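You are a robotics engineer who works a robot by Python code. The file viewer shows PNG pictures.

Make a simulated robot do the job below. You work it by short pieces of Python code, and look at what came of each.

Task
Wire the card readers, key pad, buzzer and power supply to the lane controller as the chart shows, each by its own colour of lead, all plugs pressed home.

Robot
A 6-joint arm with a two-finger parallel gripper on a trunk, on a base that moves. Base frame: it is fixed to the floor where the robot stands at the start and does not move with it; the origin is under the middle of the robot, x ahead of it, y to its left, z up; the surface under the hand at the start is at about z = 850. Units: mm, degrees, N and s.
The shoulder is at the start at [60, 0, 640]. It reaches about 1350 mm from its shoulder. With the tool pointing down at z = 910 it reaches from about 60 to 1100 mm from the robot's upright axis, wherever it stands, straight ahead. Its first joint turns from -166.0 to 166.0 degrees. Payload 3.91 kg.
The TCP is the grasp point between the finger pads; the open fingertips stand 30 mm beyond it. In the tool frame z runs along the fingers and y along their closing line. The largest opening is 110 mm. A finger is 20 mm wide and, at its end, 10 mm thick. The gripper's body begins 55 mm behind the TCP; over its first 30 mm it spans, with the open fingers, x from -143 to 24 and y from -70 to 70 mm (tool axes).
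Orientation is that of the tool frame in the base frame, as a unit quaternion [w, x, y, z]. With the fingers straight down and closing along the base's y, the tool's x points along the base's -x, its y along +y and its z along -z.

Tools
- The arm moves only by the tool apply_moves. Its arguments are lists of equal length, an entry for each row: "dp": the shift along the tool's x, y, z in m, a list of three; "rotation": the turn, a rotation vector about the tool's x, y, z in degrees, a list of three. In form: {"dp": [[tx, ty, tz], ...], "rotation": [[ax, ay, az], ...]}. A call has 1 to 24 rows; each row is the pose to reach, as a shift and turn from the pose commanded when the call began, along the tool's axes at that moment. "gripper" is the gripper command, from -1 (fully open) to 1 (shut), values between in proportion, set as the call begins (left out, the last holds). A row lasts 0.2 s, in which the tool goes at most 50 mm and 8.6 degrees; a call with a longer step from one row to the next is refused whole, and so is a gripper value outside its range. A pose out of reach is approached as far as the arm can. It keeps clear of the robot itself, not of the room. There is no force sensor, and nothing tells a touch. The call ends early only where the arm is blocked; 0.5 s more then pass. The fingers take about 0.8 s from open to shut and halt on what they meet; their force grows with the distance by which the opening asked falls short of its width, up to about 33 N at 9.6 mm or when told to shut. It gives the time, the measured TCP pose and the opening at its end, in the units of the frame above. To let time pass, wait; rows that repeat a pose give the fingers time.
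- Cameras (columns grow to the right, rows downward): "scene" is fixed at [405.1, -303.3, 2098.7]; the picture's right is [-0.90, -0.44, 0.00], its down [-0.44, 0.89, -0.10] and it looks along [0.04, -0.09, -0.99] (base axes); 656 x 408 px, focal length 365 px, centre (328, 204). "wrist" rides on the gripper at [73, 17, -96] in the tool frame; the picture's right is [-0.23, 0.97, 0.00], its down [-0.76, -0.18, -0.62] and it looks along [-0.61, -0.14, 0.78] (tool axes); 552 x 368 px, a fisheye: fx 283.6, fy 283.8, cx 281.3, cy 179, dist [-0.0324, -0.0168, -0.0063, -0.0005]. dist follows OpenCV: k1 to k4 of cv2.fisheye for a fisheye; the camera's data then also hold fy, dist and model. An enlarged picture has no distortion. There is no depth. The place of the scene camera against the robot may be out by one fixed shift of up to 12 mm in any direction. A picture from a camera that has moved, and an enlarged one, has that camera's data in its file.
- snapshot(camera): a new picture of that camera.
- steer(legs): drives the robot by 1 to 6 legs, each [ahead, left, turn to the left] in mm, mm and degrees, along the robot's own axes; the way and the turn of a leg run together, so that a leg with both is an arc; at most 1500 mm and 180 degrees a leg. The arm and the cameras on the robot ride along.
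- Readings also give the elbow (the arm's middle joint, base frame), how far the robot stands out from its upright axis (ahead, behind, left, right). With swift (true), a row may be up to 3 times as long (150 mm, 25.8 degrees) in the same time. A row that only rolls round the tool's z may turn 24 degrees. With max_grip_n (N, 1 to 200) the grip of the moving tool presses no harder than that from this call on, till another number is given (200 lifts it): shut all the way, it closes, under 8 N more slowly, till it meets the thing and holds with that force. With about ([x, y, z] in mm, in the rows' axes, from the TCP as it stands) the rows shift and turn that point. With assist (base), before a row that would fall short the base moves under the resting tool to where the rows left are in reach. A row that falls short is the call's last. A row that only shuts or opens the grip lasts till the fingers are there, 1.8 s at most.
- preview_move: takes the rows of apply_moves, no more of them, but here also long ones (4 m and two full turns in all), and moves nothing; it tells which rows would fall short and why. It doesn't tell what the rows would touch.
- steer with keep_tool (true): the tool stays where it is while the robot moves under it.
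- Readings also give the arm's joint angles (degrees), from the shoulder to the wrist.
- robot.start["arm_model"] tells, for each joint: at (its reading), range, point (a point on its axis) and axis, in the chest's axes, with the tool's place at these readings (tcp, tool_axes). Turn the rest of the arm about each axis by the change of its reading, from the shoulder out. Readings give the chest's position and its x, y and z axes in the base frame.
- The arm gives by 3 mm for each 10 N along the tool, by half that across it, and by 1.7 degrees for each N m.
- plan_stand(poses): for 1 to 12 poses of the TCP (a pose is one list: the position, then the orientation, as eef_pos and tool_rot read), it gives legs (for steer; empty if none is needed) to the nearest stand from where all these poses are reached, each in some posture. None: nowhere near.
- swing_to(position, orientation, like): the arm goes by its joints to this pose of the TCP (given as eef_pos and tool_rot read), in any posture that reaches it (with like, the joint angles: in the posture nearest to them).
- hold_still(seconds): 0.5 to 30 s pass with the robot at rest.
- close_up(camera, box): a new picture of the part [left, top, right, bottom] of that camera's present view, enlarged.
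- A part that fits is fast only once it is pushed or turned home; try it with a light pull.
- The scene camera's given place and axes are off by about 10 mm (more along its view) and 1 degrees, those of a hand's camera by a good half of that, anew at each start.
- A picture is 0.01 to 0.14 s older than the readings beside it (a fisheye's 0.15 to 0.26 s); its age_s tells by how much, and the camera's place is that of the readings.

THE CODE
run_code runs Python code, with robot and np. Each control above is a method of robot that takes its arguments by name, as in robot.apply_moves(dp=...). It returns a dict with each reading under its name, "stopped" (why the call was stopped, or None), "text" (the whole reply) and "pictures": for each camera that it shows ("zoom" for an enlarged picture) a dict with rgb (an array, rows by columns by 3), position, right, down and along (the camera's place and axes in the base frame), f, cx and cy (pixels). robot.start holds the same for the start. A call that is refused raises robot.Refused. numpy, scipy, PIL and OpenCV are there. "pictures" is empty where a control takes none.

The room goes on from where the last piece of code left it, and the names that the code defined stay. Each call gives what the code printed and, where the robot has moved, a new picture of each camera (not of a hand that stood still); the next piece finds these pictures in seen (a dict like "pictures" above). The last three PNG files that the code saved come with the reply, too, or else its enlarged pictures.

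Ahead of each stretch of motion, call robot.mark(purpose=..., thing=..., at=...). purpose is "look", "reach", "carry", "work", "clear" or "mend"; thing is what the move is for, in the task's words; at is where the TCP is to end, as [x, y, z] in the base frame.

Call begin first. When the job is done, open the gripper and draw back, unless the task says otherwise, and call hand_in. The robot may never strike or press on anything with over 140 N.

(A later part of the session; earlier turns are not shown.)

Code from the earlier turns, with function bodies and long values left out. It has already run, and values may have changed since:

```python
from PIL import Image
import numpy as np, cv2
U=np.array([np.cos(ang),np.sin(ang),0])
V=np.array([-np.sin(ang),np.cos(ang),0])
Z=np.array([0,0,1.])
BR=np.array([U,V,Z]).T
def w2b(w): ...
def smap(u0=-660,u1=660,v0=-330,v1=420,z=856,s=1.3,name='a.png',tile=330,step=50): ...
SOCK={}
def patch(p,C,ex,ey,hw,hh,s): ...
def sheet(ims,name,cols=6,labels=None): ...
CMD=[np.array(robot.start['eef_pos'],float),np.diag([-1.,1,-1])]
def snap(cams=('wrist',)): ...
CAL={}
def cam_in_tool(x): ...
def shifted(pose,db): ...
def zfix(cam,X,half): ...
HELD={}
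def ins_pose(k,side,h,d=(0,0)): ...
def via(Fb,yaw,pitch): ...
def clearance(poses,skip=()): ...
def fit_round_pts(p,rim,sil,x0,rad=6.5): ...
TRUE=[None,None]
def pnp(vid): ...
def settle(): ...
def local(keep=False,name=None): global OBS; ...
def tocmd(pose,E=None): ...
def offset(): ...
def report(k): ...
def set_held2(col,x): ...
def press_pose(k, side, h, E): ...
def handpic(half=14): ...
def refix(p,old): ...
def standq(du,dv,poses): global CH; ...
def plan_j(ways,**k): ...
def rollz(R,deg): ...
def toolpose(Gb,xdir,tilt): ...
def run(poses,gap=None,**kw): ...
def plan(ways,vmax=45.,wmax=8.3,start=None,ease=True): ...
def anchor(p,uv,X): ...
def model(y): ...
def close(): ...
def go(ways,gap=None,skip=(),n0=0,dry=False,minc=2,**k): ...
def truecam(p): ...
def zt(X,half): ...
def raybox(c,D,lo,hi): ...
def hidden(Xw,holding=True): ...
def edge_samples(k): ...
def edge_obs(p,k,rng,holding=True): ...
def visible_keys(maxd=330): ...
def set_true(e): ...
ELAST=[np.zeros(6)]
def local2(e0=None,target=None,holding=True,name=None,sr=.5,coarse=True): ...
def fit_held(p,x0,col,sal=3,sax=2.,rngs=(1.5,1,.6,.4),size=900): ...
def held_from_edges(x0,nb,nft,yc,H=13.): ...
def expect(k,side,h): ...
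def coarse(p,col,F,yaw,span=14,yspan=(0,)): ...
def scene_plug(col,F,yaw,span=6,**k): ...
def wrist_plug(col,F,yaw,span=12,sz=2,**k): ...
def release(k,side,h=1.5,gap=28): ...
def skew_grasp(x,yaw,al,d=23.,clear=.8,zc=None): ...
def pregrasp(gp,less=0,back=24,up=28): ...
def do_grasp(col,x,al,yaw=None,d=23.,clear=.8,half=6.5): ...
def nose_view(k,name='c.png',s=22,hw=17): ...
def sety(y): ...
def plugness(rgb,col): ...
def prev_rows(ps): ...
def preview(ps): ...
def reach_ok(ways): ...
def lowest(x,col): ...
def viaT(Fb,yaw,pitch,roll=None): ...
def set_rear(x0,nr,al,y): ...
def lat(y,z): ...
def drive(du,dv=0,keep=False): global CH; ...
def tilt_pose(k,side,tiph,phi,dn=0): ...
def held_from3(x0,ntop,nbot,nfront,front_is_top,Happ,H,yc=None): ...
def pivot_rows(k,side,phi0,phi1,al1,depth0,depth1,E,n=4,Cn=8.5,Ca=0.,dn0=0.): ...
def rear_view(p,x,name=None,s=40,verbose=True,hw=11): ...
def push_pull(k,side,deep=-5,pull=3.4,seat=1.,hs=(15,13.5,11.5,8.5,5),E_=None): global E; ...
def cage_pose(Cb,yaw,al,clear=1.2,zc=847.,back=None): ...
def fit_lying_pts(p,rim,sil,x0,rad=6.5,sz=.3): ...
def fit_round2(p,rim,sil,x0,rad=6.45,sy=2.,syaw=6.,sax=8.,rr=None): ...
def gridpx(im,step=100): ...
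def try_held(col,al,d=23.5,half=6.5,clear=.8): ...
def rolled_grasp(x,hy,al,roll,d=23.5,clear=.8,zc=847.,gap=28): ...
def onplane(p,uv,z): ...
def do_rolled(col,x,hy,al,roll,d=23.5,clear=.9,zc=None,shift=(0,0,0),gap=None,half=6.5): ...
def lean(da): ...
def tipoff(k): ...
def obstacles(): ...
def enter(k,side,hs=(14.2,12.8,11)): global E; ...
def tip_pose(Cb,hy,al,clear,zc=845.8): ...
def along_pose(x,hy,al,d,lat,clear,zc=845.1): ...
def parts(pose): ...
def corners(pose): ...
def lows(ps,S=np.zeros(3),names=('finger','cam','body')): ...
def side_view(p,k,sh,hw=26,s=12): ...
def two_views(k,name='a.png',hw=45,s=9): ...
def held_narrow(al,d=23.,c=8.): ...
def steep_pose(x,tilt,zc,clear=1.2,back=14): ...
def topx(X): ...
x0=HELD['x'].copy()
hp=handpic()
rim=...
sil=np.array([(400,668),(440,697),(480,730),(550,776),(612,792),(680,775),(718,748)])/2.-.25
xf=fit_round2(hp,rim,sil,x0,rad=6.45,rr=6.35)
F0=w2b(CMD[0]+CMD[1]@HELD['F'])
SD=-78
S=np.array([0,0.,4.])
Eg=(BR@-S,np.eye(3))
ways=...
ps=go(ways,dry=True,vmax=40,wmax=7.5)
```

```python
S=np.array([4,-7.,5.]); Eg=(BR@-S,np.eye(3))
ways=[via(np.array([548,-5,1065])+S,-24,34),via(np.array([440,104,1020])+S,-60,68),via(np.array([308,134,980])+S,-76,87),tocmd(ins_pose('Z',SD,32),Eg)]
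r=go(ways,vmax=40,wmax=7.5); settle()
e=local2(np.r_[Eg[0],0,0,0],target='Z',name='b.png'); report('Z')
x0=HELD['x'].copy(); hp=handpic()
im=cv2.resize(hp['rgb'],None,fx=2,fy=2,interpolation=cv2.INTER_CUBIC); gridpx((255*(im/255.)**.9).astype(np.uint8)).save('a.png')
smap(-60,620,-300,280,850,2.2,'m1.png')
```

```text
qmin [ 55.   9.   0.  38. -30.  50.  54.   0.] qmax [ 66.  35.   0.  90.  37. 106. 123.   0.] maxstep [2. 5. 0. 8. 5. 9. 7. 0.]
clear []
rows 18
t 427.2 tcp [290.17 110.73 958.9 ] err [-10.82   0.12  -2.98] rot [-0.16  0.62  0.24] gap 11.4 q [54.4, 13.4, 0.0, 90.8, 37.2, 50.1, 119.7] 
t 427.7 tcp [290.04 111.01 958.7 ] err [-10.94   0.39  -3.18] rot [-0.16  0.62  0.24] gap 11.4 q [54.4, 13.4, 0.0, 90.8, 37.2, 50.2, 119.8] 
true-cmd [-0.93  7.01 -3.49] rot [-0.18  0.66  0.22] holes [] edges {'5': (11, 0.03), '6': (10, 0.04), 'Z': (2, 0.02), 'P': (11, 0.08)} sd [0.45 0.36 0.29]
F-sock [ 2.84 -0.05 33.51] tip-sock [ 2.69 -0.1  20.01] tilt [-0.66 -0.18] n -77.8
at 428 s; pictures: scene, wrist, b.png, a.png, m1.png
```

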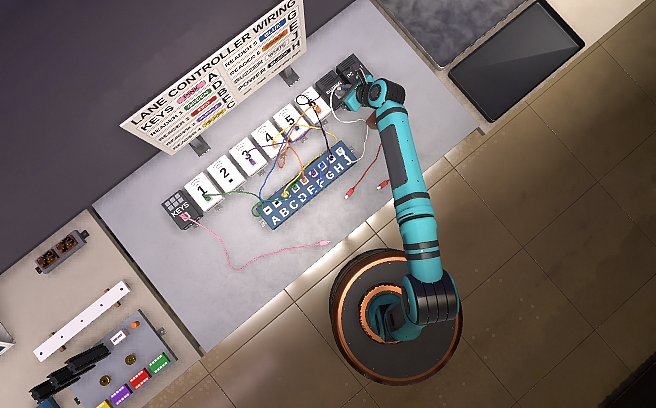

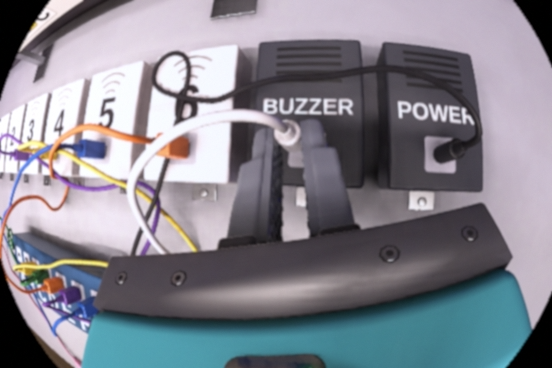

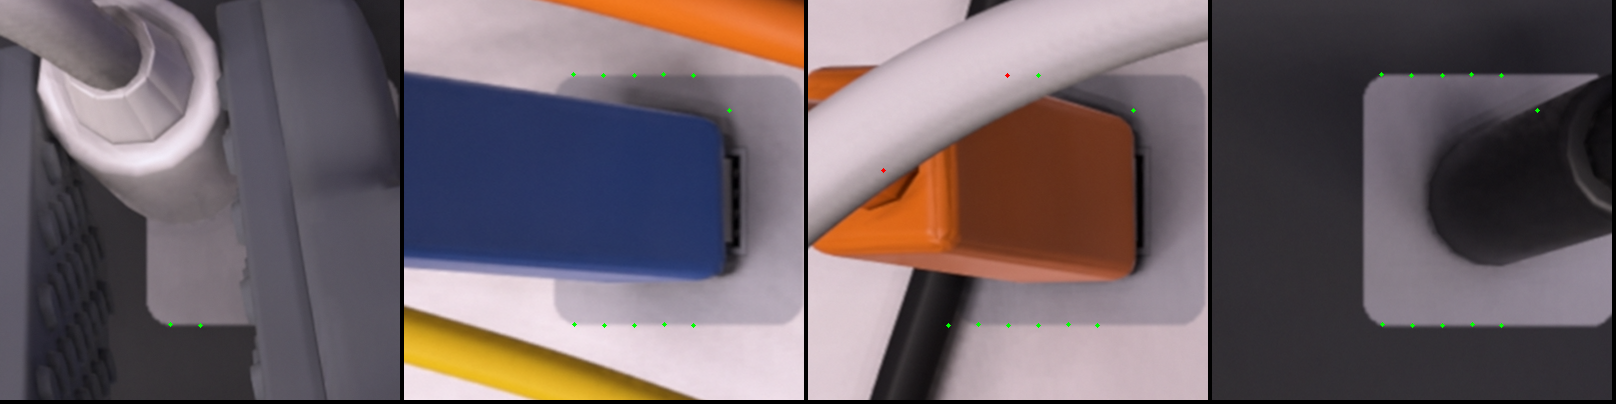

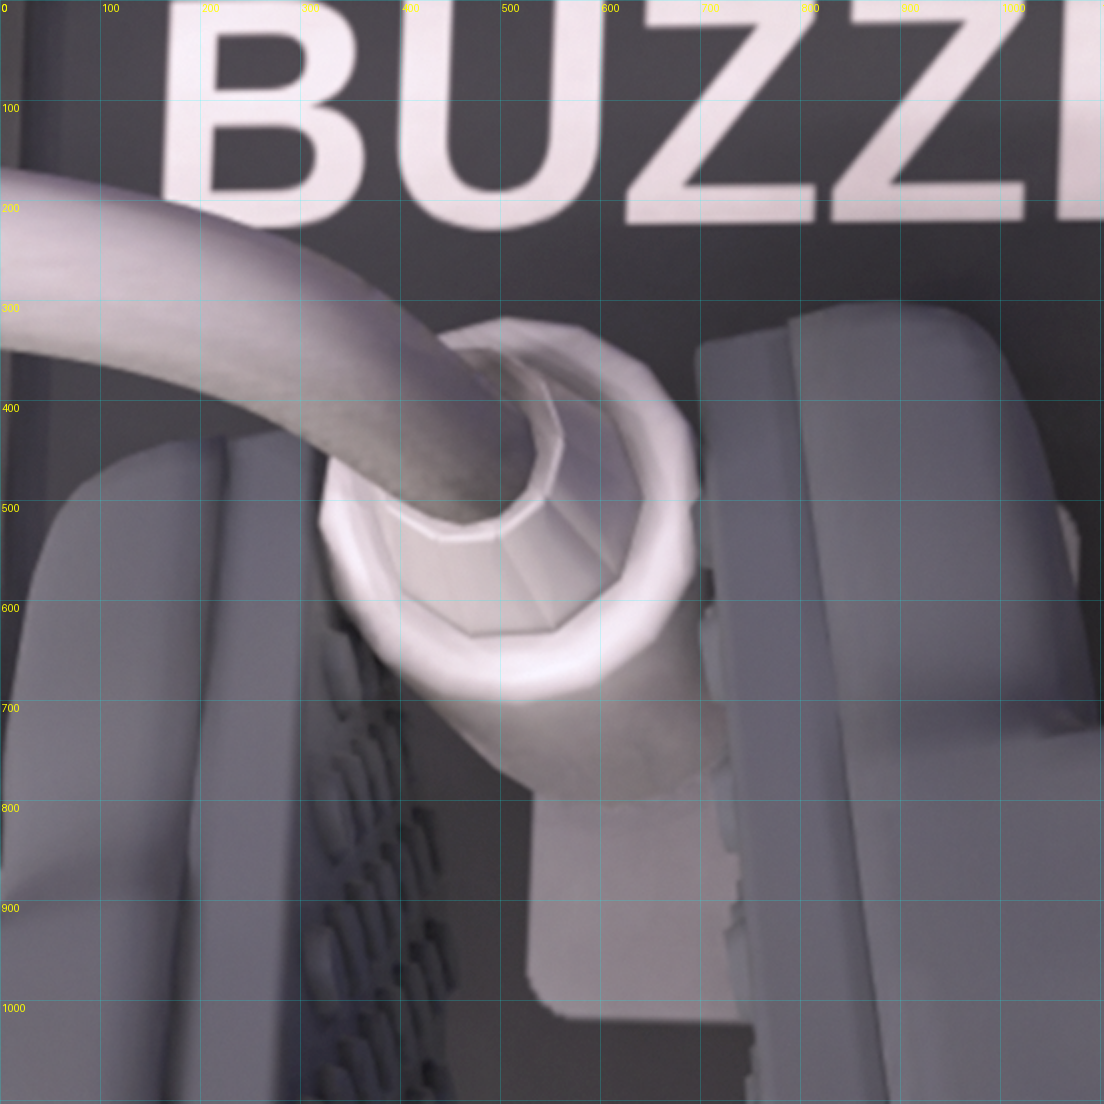

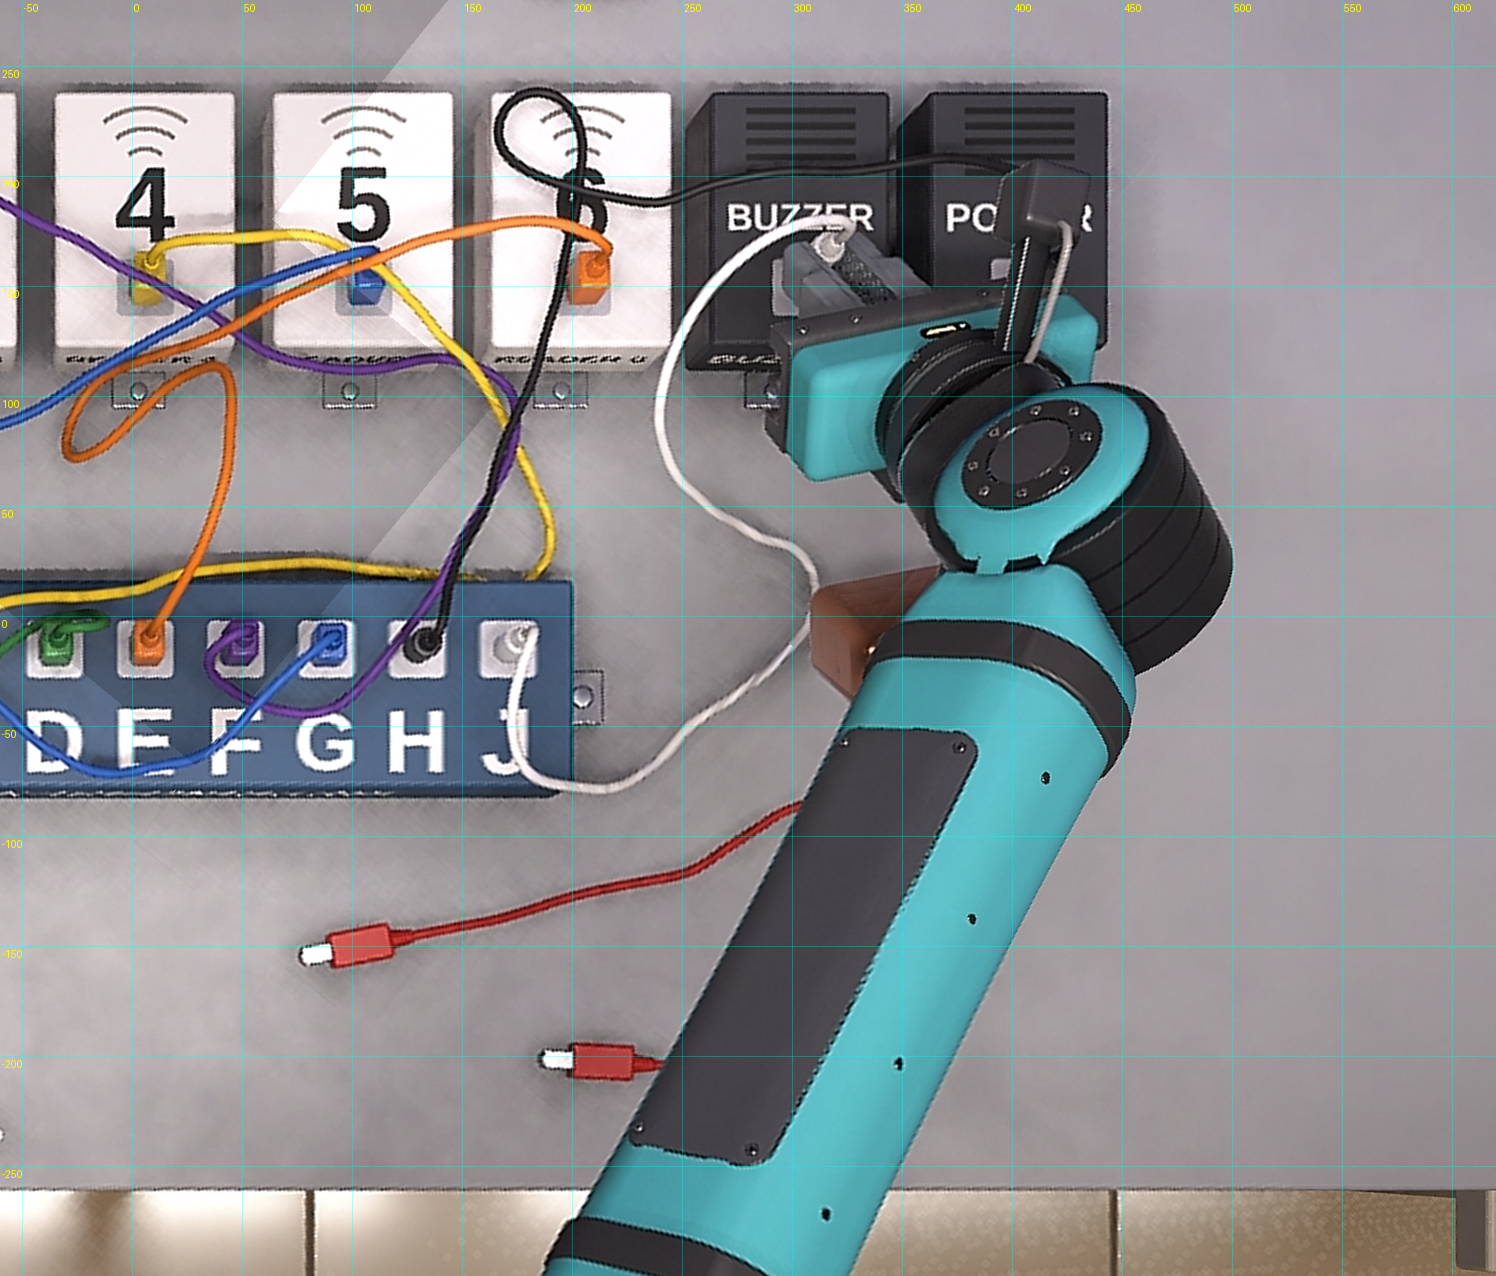

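```python
e=local2(np.r_[BR@np.array([-8.1,7,-3.5]),e[3:]],target='Z',name='b.png')
rim=np.array([(445,330),(505,317),(580,326),(645,363),(690,428),(700,492),(320,520),(330,460),(340,595),(385,665),(450,695),(520,703),(590,685),(655,640),(690,570)])/2.-.25
sil=np.array([(400,685),(450,730),(500,770),(540,792),(610,808),(680,790),(720,760)])/2.-.25
xf=fit_round2(hp,rim,sil,x0,rad=6.45,rr=6.4); set_held2('white',xf); set_true(ELAST[0]); report('Z')
```

```text
true-cmd [-8.13  6.95 -4.21] rot [-0.02  0.87  0.24] holes [] edges {'5': (22, 0.03), '6': (19, 0.01), 'Z': (2, 0.0), 'P': (23, 0.02)} sd [0.33 0.17 0.12]
held [-8.2   0.27 41.4  41.62  0.86] rms 1.08 sd [0.21 0.08 0.31 0.13 0.17] d 20.6 rear y -0.15
F-sock [-4.45 -0.21 32.83] tip-sock [-4.63 -0.32 19.33] tilt [-0.78 -0.45] n -77.7
at 428 s; pictures: b.png, c.png
```

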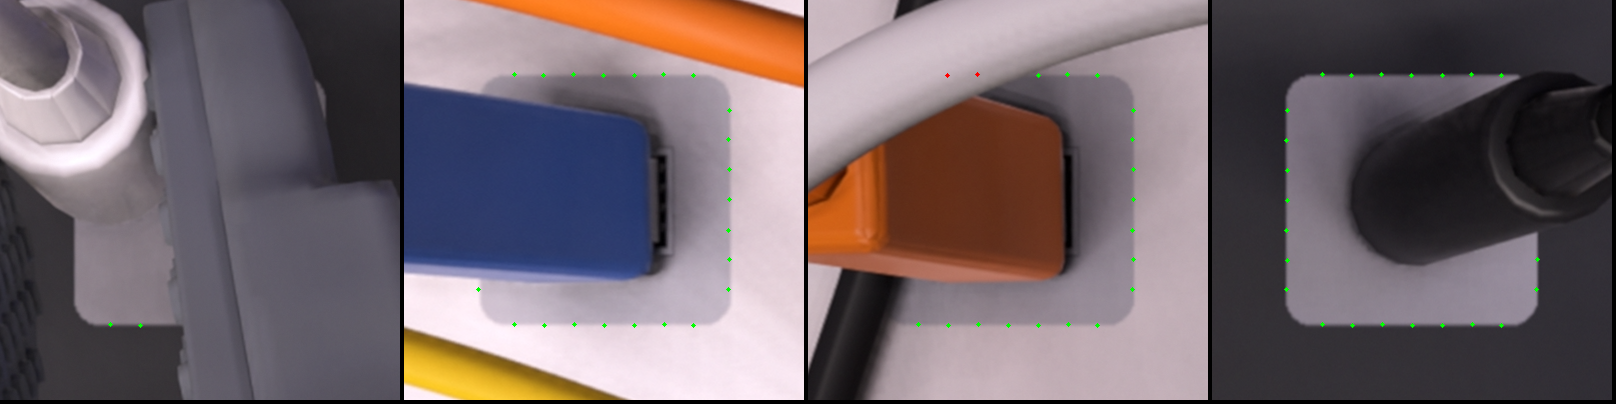

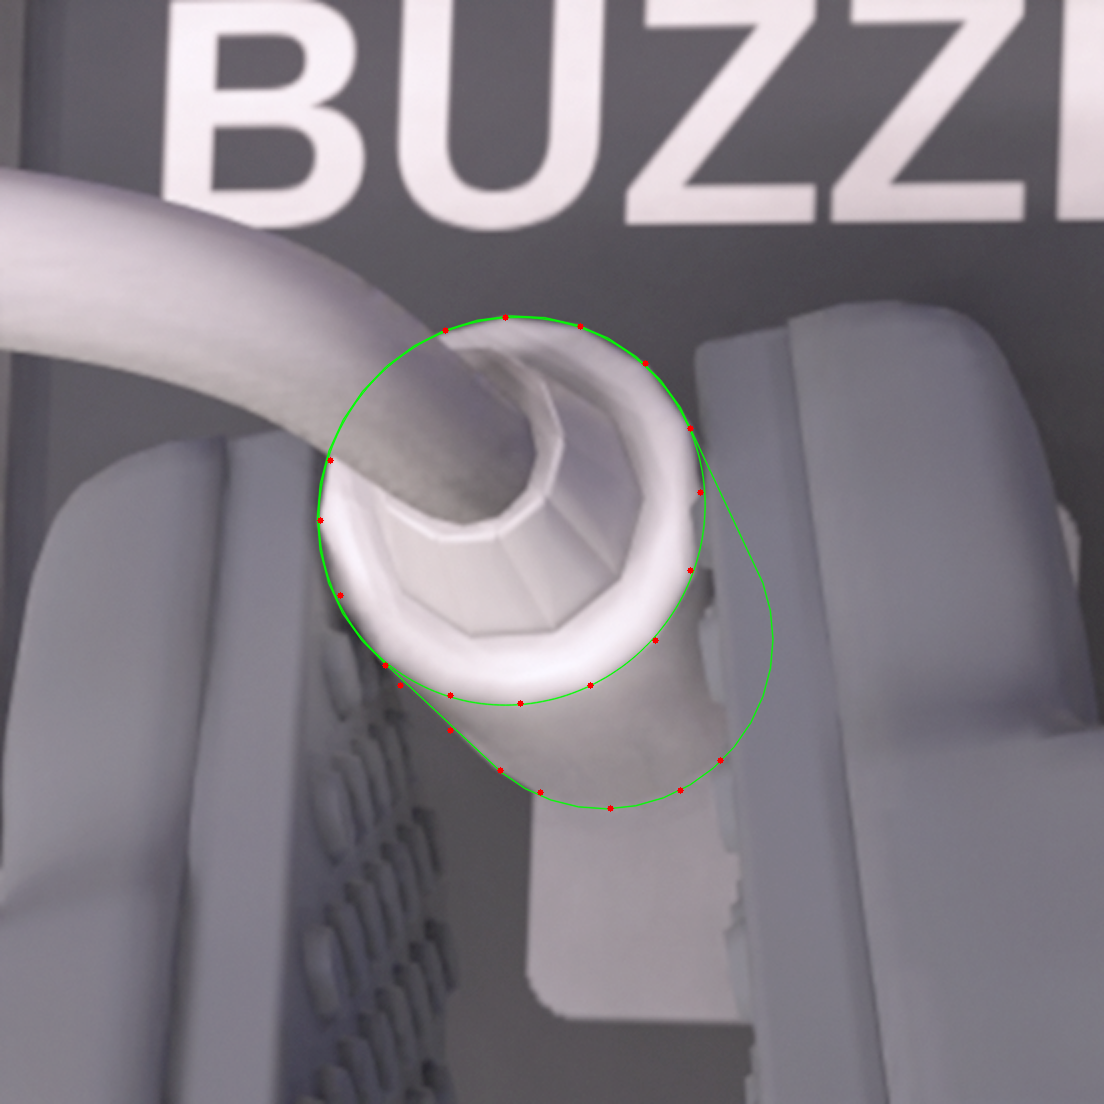

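```python
xf=fit_round2(hp,rim,sil,x0,rad=6.53,rr=6.48,syaw=.15); set_held2('white',xf); set_true(ELAST[0]); report('Z')
E=offset()
robot.mark(purpose='work',thing='white plug into the buzzer socket',at=[float(v) for v in tocmd(ins_pose('Z',SD,0),E)[0]])
ps=plan([tocmd(ins_pose('Z',SD,22),E),tocmd(ins_pose('Z',SD,17),E)],vmax=8,wmax=2); assert preview(ps)
run(ps); settle(); local2(target='Z',name='b.png'); report('Z'); nose_view('Z'); two_views('Z',hw=25,s=16)
```

```text
held [-9.09 -0.11 42.97 41.7   0.34] rms 1.32 sd [0.21 0.06 0.32 0.13 0.11] d 22.4 rear y -0.27
F-sock [-4.94  0.06 31.07] tip-sock [-5.24 -0.09 17.58] tilt [-1.27 -0.64] n -77.7
t 428.7 tcp [294.86 111.51 945.9 ] err [-10.14   1.4   -1.78] rot [-0.29  0.33  0.6 ] gap 11.4 q [54.5, 13.6, 0.0, 92.0, 37.3, 48.1, 117.9] 
t 429.2 tcp [294.9  111.42 945.7 ] err [-10.09   1.31  -1.98] rot [-0.29  0.33  0.6 ] gap 11.4 q [54.5, 13.6, 0.0, 92.0, 37.3, 48.1, 117.9] 
true-cmd [-7.34  7.1  -3.93] rot [-0.15  0.64  0.53] holes [] edges {'5': (22, 0.02), '6': (16, 0.02), 'Z': (2, 0.01), 'P': (23, 0.03)} sd [0.21 0.13 0.12]
F-sock [ 0.84  0.1  17.25] tip-sock [0.9  0.07 3.75] tilt [ 0.23 -0.12] n -77.7
at 429 s; pictures: scene, wrist, b.png, c.png, a.png
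```

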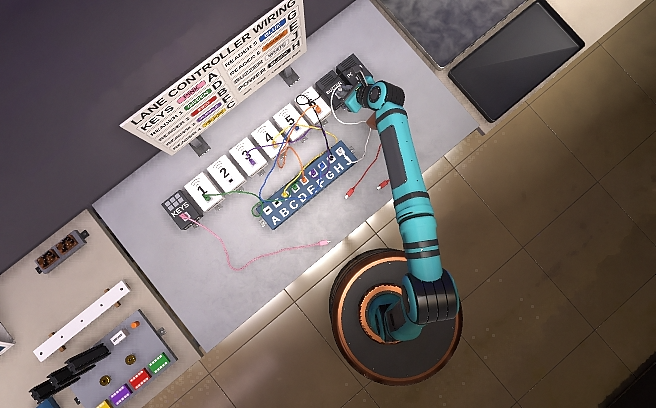

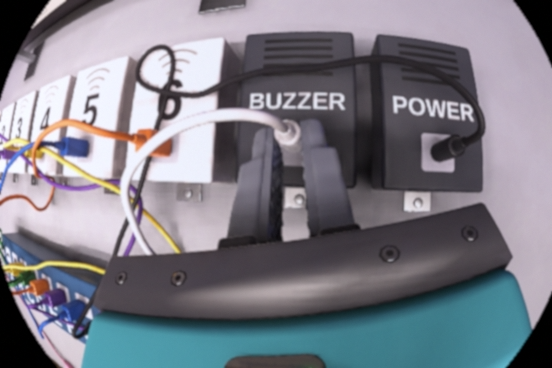

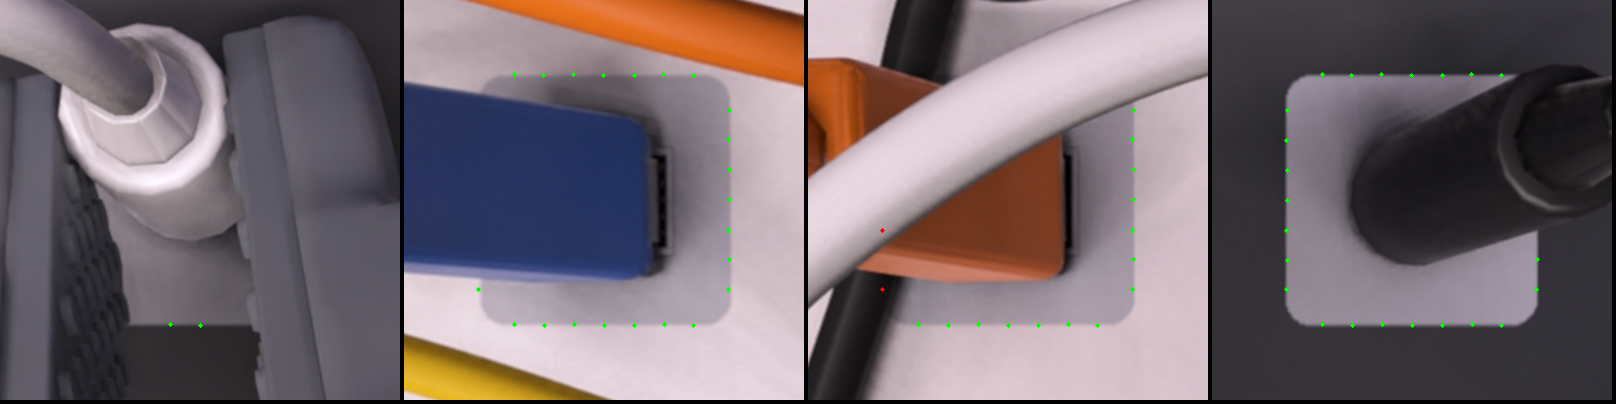

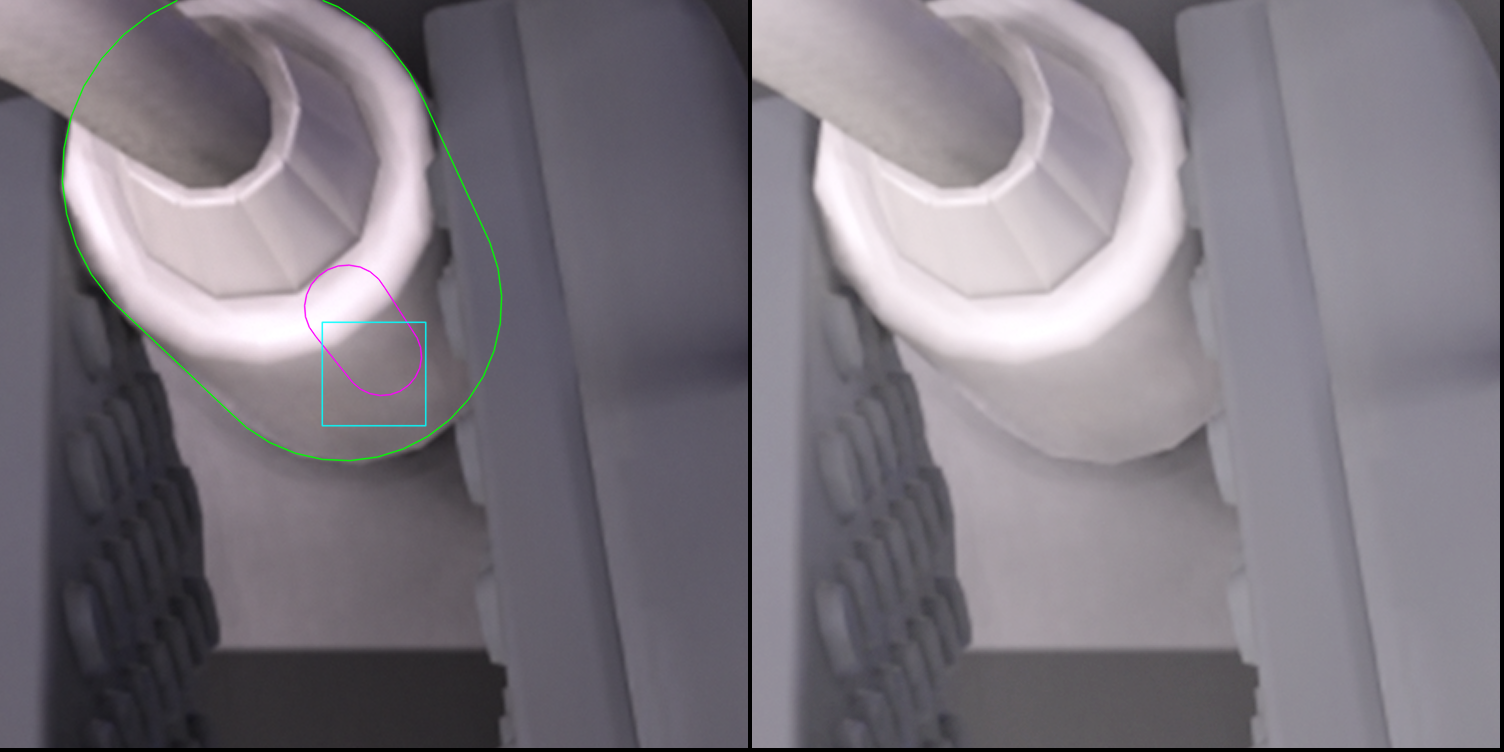

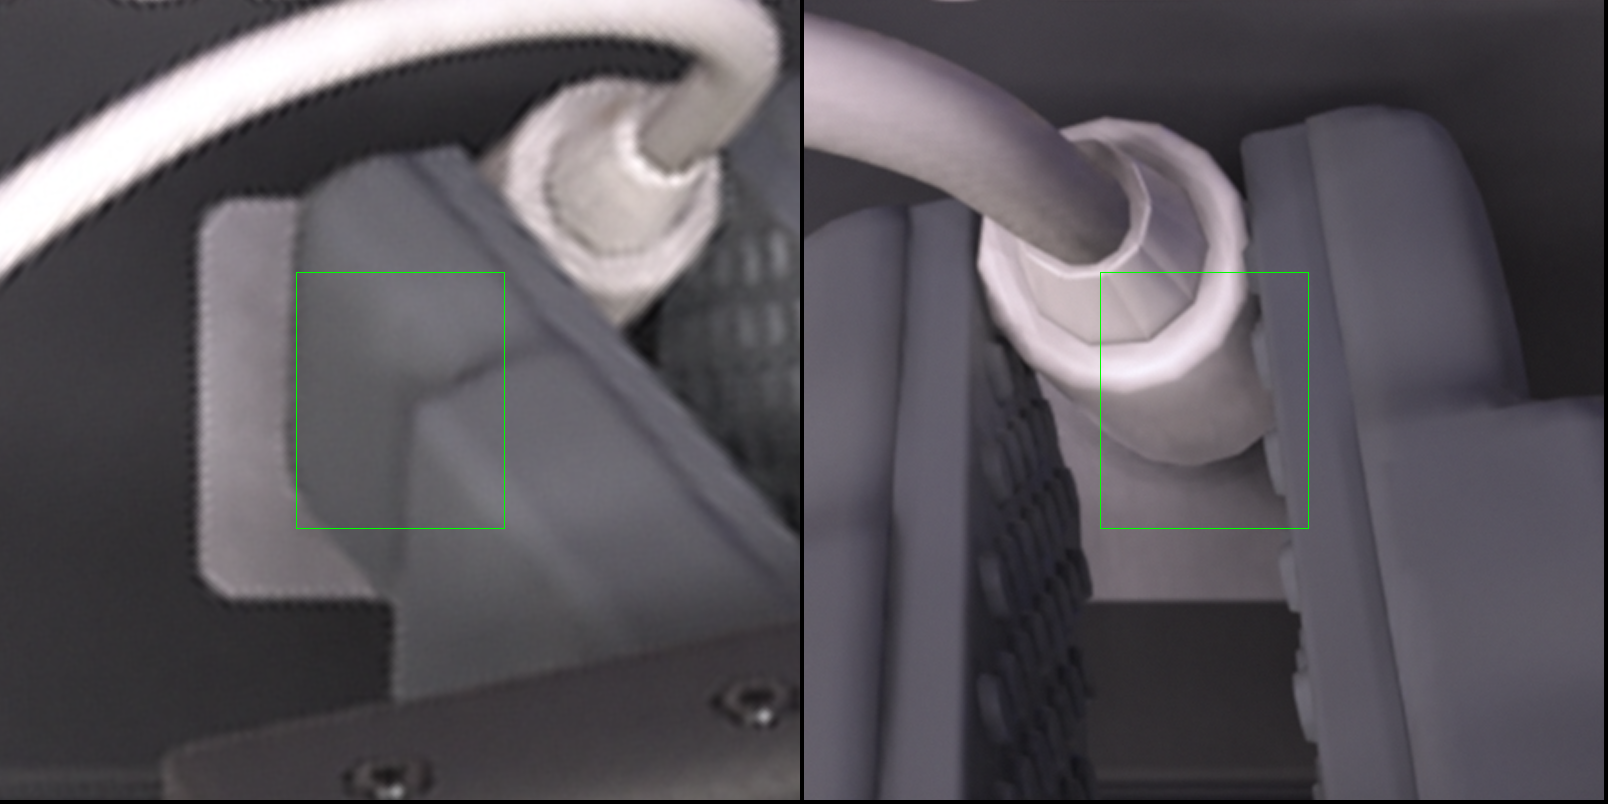

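```python
p=zfix('scene',SOCK['Z']+Z*30,26); hw=25; s=22; im=patch(p,SOCK['Z']+U*6+V*6,U,V,hw-5,hw-5,s).copy(); c=p['position']
def px(X):
    X=np.atleast_2d(X); X=c+(X-c)*((SOCK['Z'][2]-c[2])/(X[:,2]-c[2]))[:,None]; b=(X-SOCK['Z'])@BR-[6,6,0]
    return np.round(np.c_[(hw-5+b[:,0])*s-.5,(hw-5-b[:,1])*s-.5]*8).astype(np.int32)
F=TRUE[0]+TRUE[1]@HELD['F']; Rp=TRUE[1]@HELD['R']; a=np.linspace(0,2*np.pi,60)
cv2.polylines(im,[px(F+np.c_[np.full(60,-26.8),6.45*np.cos(a),6.45*np.sin(a)]@Rp.T)],True,(0,255,0),1,cv2.LINE_AA,3)
cv2.polylines(im,[px(SOCK['Z']+np.array([[12.5,12.5,0],[-12.5,12.5,0],[-12.5,-12.5,0],[12.5,-12.5,0]])@BR.T)],True,(0,255,255),1,cv2.LINE_AA,3)
for sy in(1,-1): cv2.polylines(im,[px(TRUE[0]+np.array([[-10,sy*5.7-.3,30],[10,sy*5.7-.3,30],[10,sy*5.7-.3,10]])@TRUE[1].T)],False,(255,255,0),1,cv2.LINE_AA,3)
Image.fromarray(im).save('a.png')
```

```text
at 429 s; pictures: a.png
```

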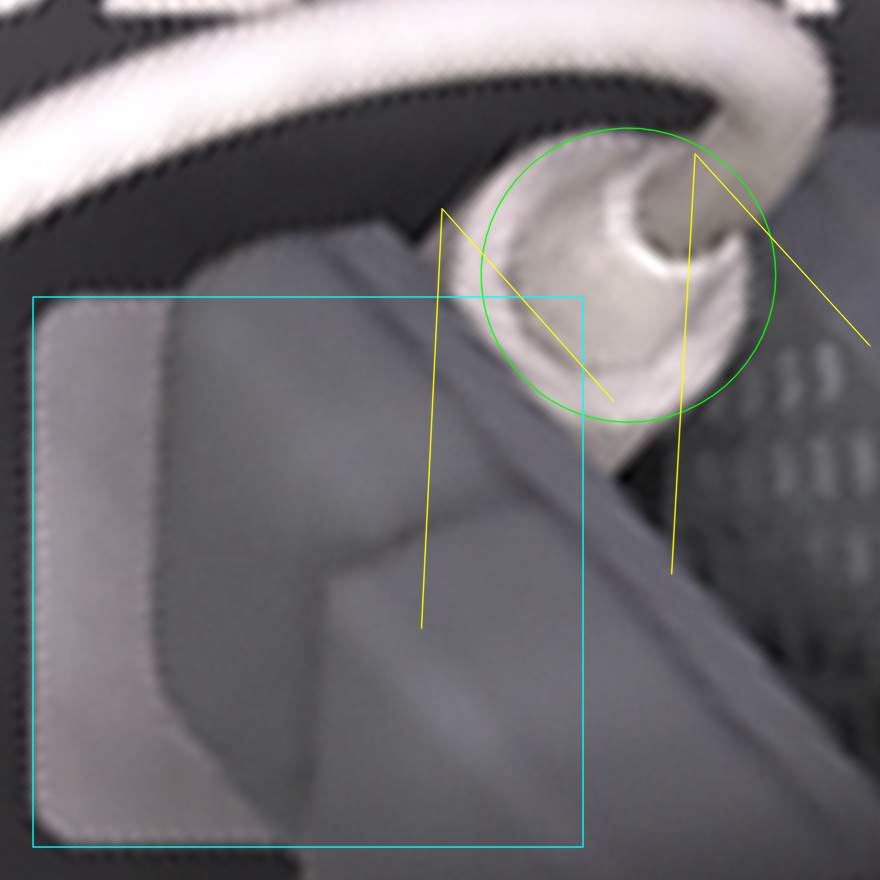

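```python
ims=[]
for k,rnd in (('H',1),('J',1),('6',0),('4',0),('E',0),('1',0)):
    p=zfix('scene',SOCK[k]+Z*20,24); hw=17; s=16; c=p['position']; C=SOCK[k]+Z*27.4
    im=patch(p,C,U,V,hw,hw,s).copy()
    if rnd: cv2.circle(im,(hw*s,hw*s),int(6.45*s),(0,255,0),1,cv2.LINE_AA)
    else: cv2.rectangle(im,(int((hw-6.5)*s),int((hw-7.95)*s)),(int((hw+6.5)*s),int((hw+7.95)*s)),(0,255,0),1)
    X=SOCK[k]+np.array([[12.5,12.5,0],[-12.5,12.5,0],[-12.5,-12.5,0],[12.5,-12.5,0]])@BR.T; X=c+(X-c)*((C[2]-c[2])/(X[:,2]-c[2]))[:,None]; b=(X-C)@BR
    cv2.polylines(im,[np.round(np.c_[(hw+b[:,0])*s,(hw-b[:,1])*s]).astype(np.int32)],True,(0,255,255),1); ims.append(im)
sheet(ims,'a.png',3)
```

```text
at 429 s; pictures: a.png
```

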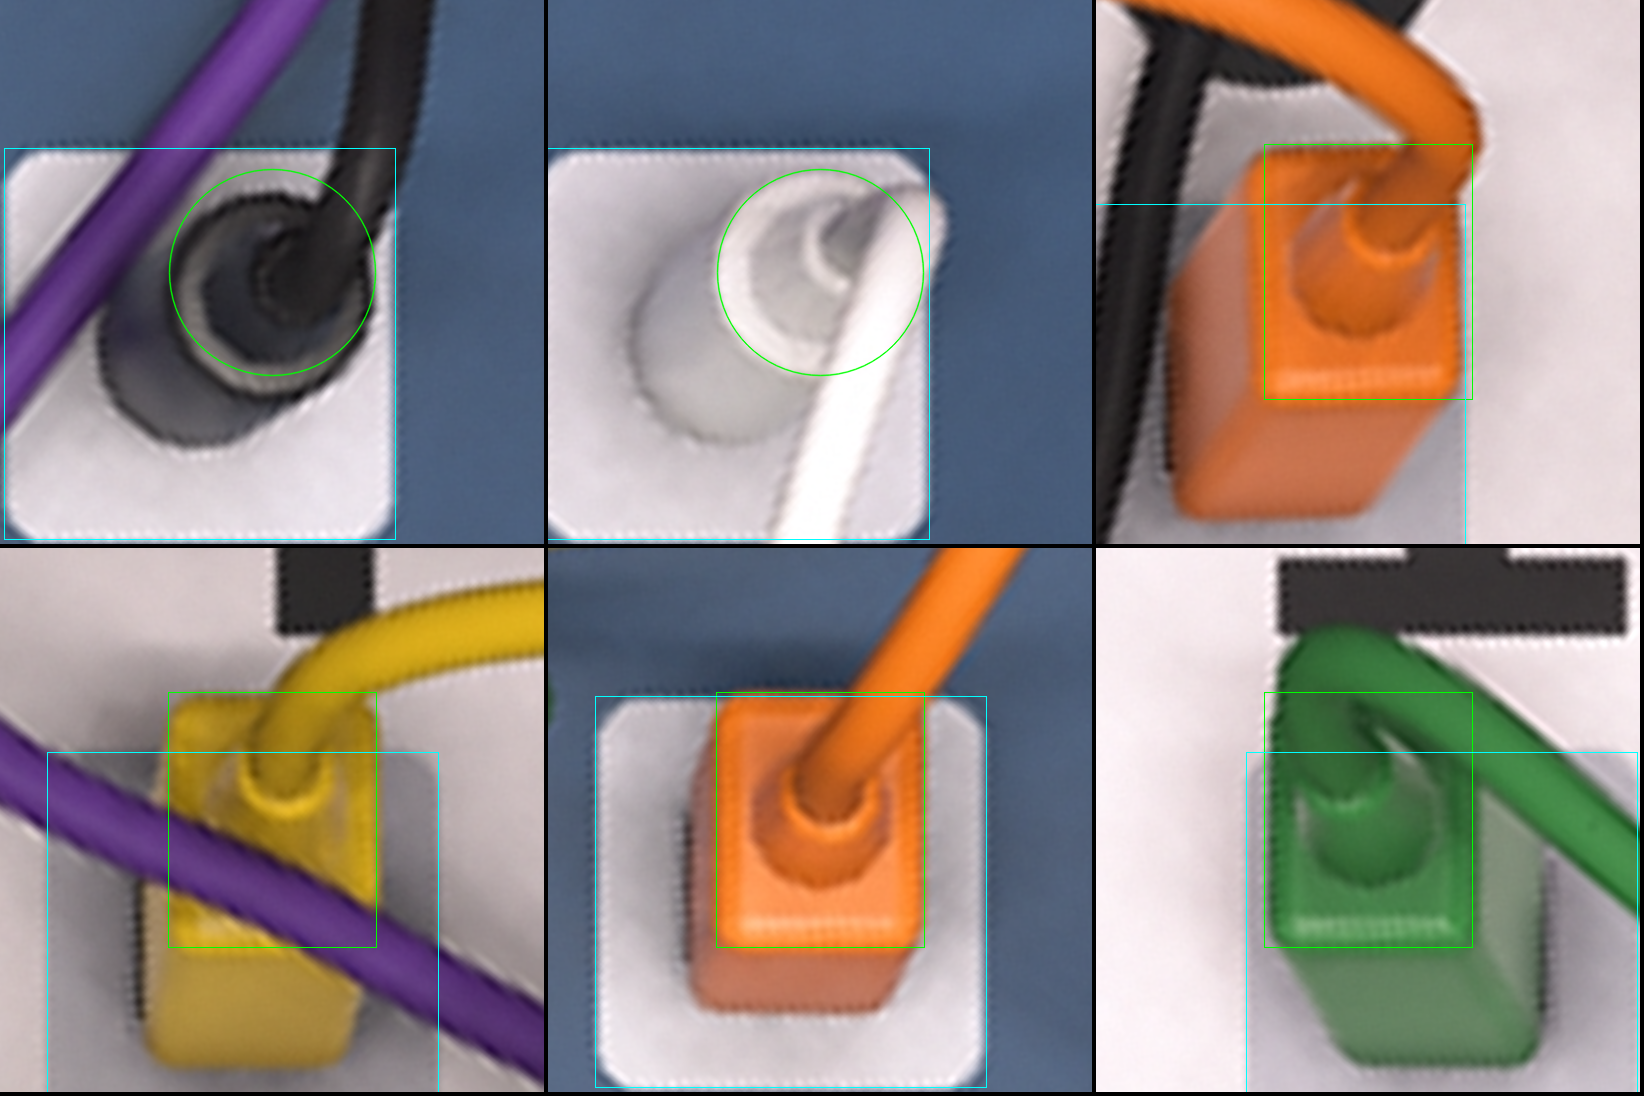

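```python
xx=HELD['x'].copy(); ct=cam_in_tool(CAL['x'])[0]; dv=xx[:3]-ct; xx[:3]+=dv/np.linalg.norm(dv)*1.2; set_held2('white',xx); set_true(ELAST[0]); report('Z')
dz=enter('Z',SD,hs=(15,14,12.7,11.2)); nose_view('Z')
```

```text
F-sock [ 0.7   0.3  16.08] tip-sock [0.75 0.27 2.58] tilt [ 0.23 -0.12] n -77.7
t 430.1 tcp [294.19 110.56 941.9 ] err [-10.15   0.85  -0.84] rot [-0.24  0.38  0.35] gap 11.4 q [54.4, 13.4, 0.0, 92.7, 37.8, 47.3, 117.9] 
t 430.6 tcp [294.39 110.1  940.9 ] err [-9.95  0.4  -1.84] rot [-0.13  0.53  0.39] gap 11.4 q [54.5, 13.4, 0.0, 92.7, 37.9, 47.3, 117.8] 
true-cmd [-7.3   6.17 -2.73] rot [0.01 0.7  0.24] holes [] edges {'5': (22, 0.01), '6': (17, 0.01), 'Z': (2, 0.04), 'P': (25, 0.04)} sd [0.2  0.13 0.12]
F-sock [ 0.04 -0.87 12.42] tip-sock [ 0.03 -0.83 -1.08] tilt [-0.06  0.15] n -78.3
held back by 0.14
at 431 s; pictures: scene, wrist, c.png
```

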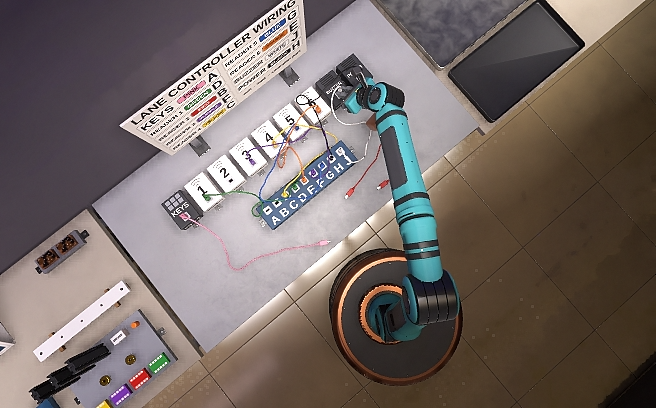

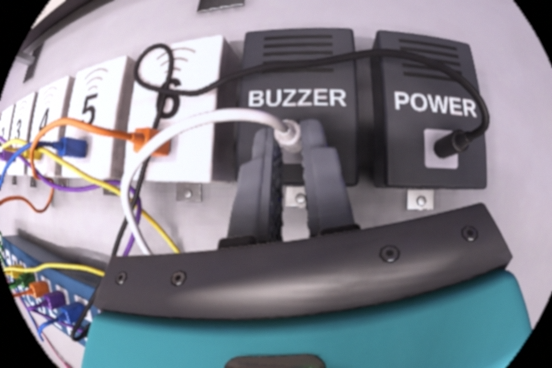

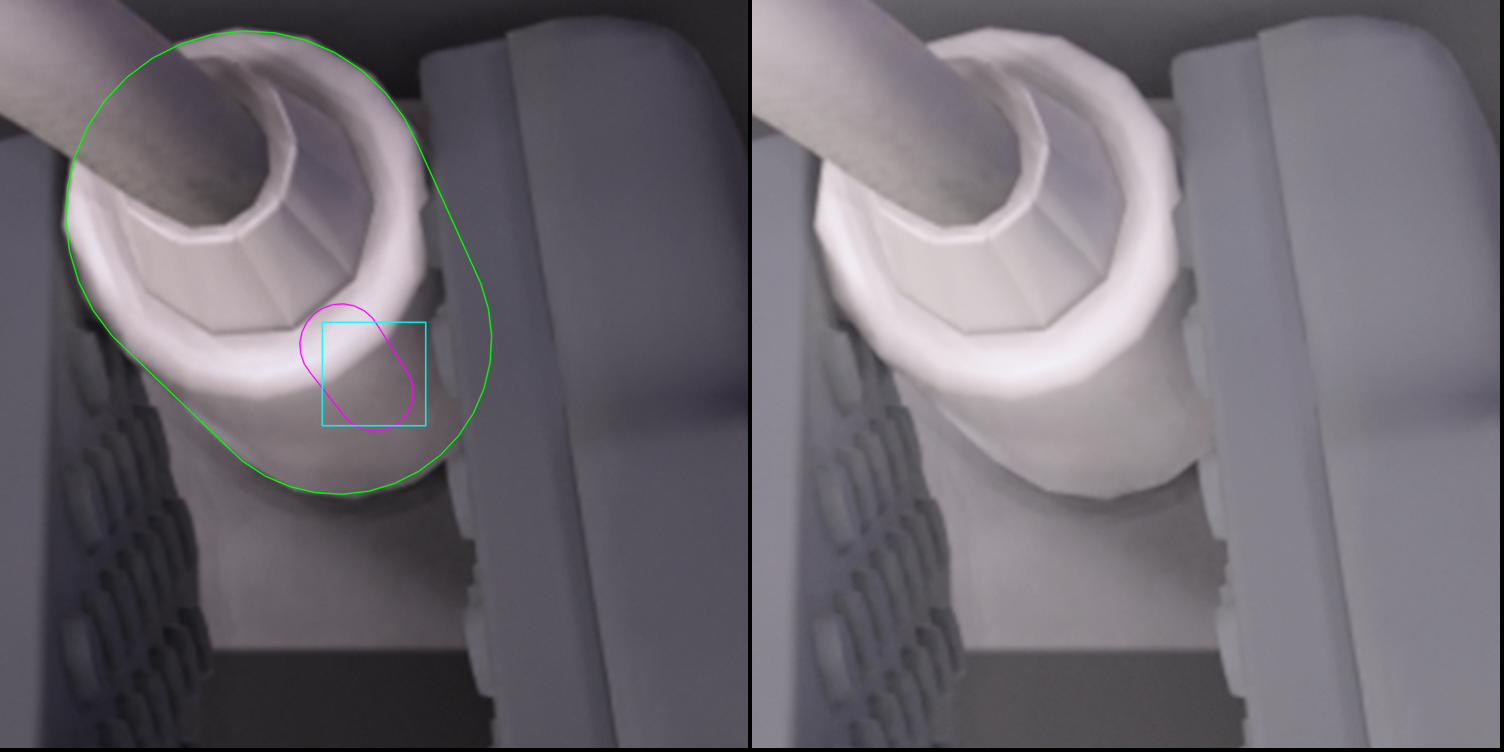

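```python
dz=enter('Z',SD,hs=(13.8,13.4,12,10.6,9.2)); nose_view('Z')
```

```text
t 431.9 tcp [293.65 110.53 938.9 ] err [-10.72  -0.17  -0.68] rot [-0.04  0.32  0.38] gap 11.4 q [54.4, 13.6, 0.0, 92.8, 37.8, 47.3, 117.4] 
t 432.5 tcp [293.69 110.44 938.8 ] err [-10.68  -0.26  -0.78] rot [-0.02  0.26  0.24] gap 11.4 q [54.4, 13.5, 0.0, 92.8, 37.9, 47.2, 117.3] 
true-cmd [-7.49  5.44 -2.4 ] rot [-0.04  0.49  0.29] holes [] edges {'5': (22, 0.01), '6': (19, 0.02), 'Z': (2, 0.02), 'P': (25, 0.03)} sd [0.17 0.13 0.12]
F-sock [-0.12 -0.74  9.52] tip-sock [-0.07 -0.75 -3.98] tilt [ 0.21 -0.05] n -78.0
held back by 1.05
at 432 s; pictures: scene, wrist, c.png
```

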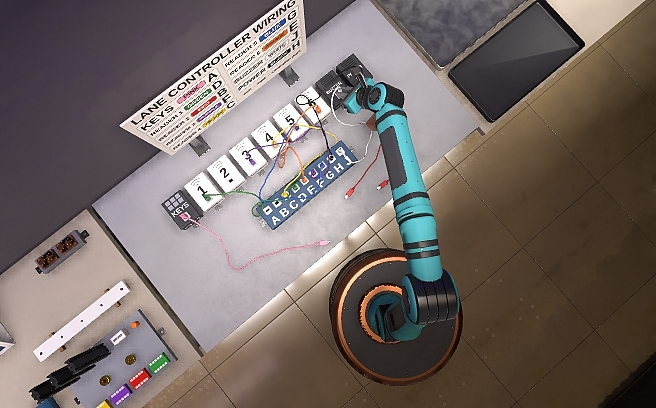

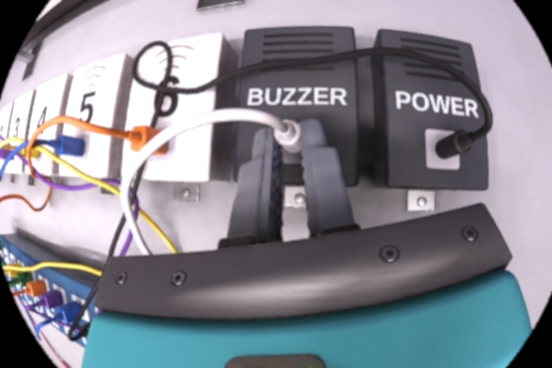

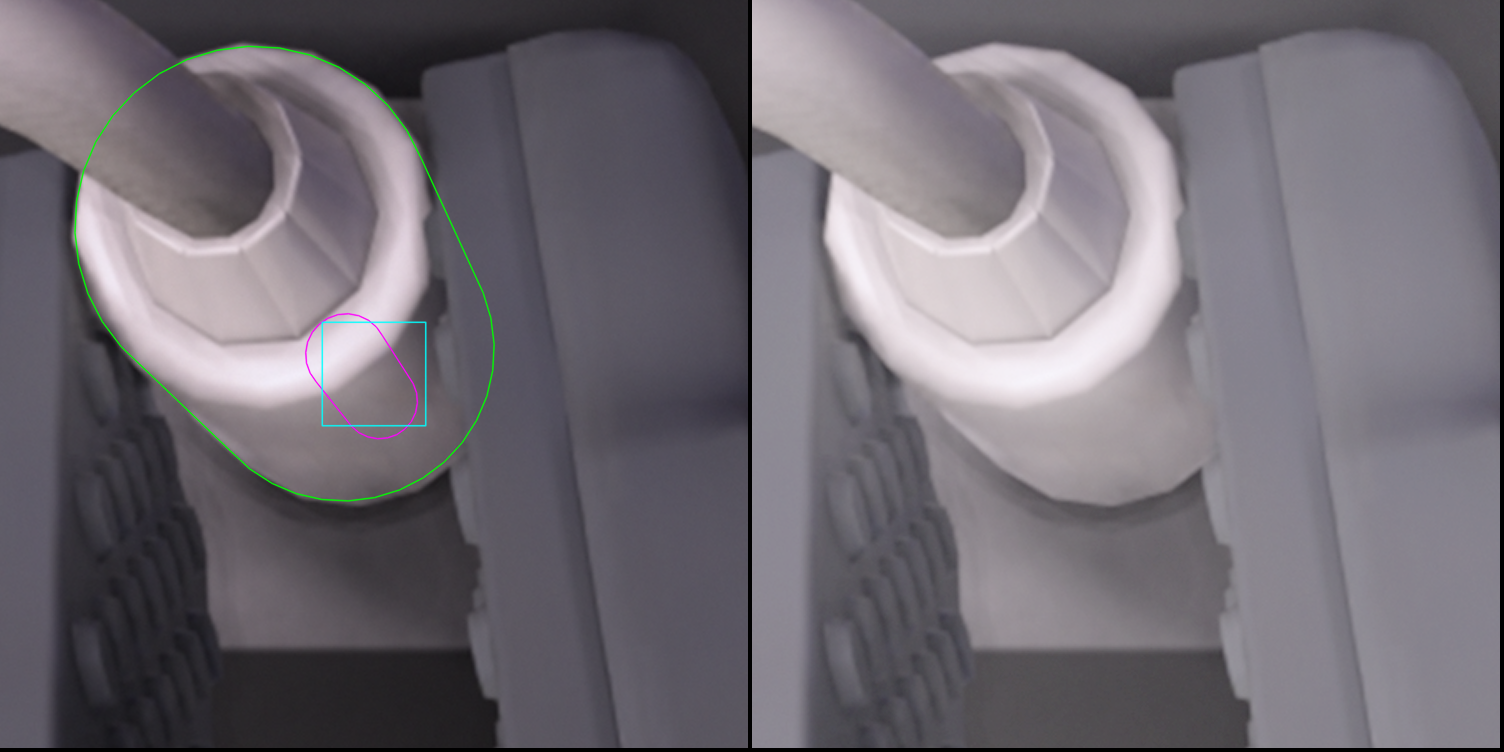

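```python
E0=offset(); print(E0[0]@BR)
E_=(E0[0]+V*1.7,E0[1])
h=push_pull('Z',SD,deep=-5.5,pull=3.0,hs=(7.5,4.5),E_=E_); nose_view('Z'); two_views('Z',hw=25,s=16)
```

```text
[-7.7   5.42 -2.39]
t 434.3 tcp [294.36 110.41 933.5 ] err [-10.25   0.71   0.47] rot [0.23 0.29 0.58] gap 11.4 q [54.6, 13.7, 0.0, 93.5, 39.1, 46.6, 116.1] 
t 434.8 tcp [294.27 110.37 933.5 ] err [-10.34   0.67   0.47] rot [0.15 0.19 0.43] gap 11.4 q [54.5, 13.6, 0.0, 93.5, 39.0, 46.5, 116.2] 
true-cmd [-7.51  6.68 -2.99] rot [0.33 0.46 0.38] holes [] edges {'5': (22, 0.02), '6': (18, 0.04), 'Z': (3, 0.01), 'P': (27, 0.04)} sd [0.14 0.11 0.12]
F-sock [-0.01 -0.33  2.44] tip-sock [ -0.    -0.25 -11.06] tilt [0.03 0.37] n -77.9
seat height 2.44, pull stretch 0.56 mm
at 435 s; pictures: scene, wrist, c.png, a.png
```

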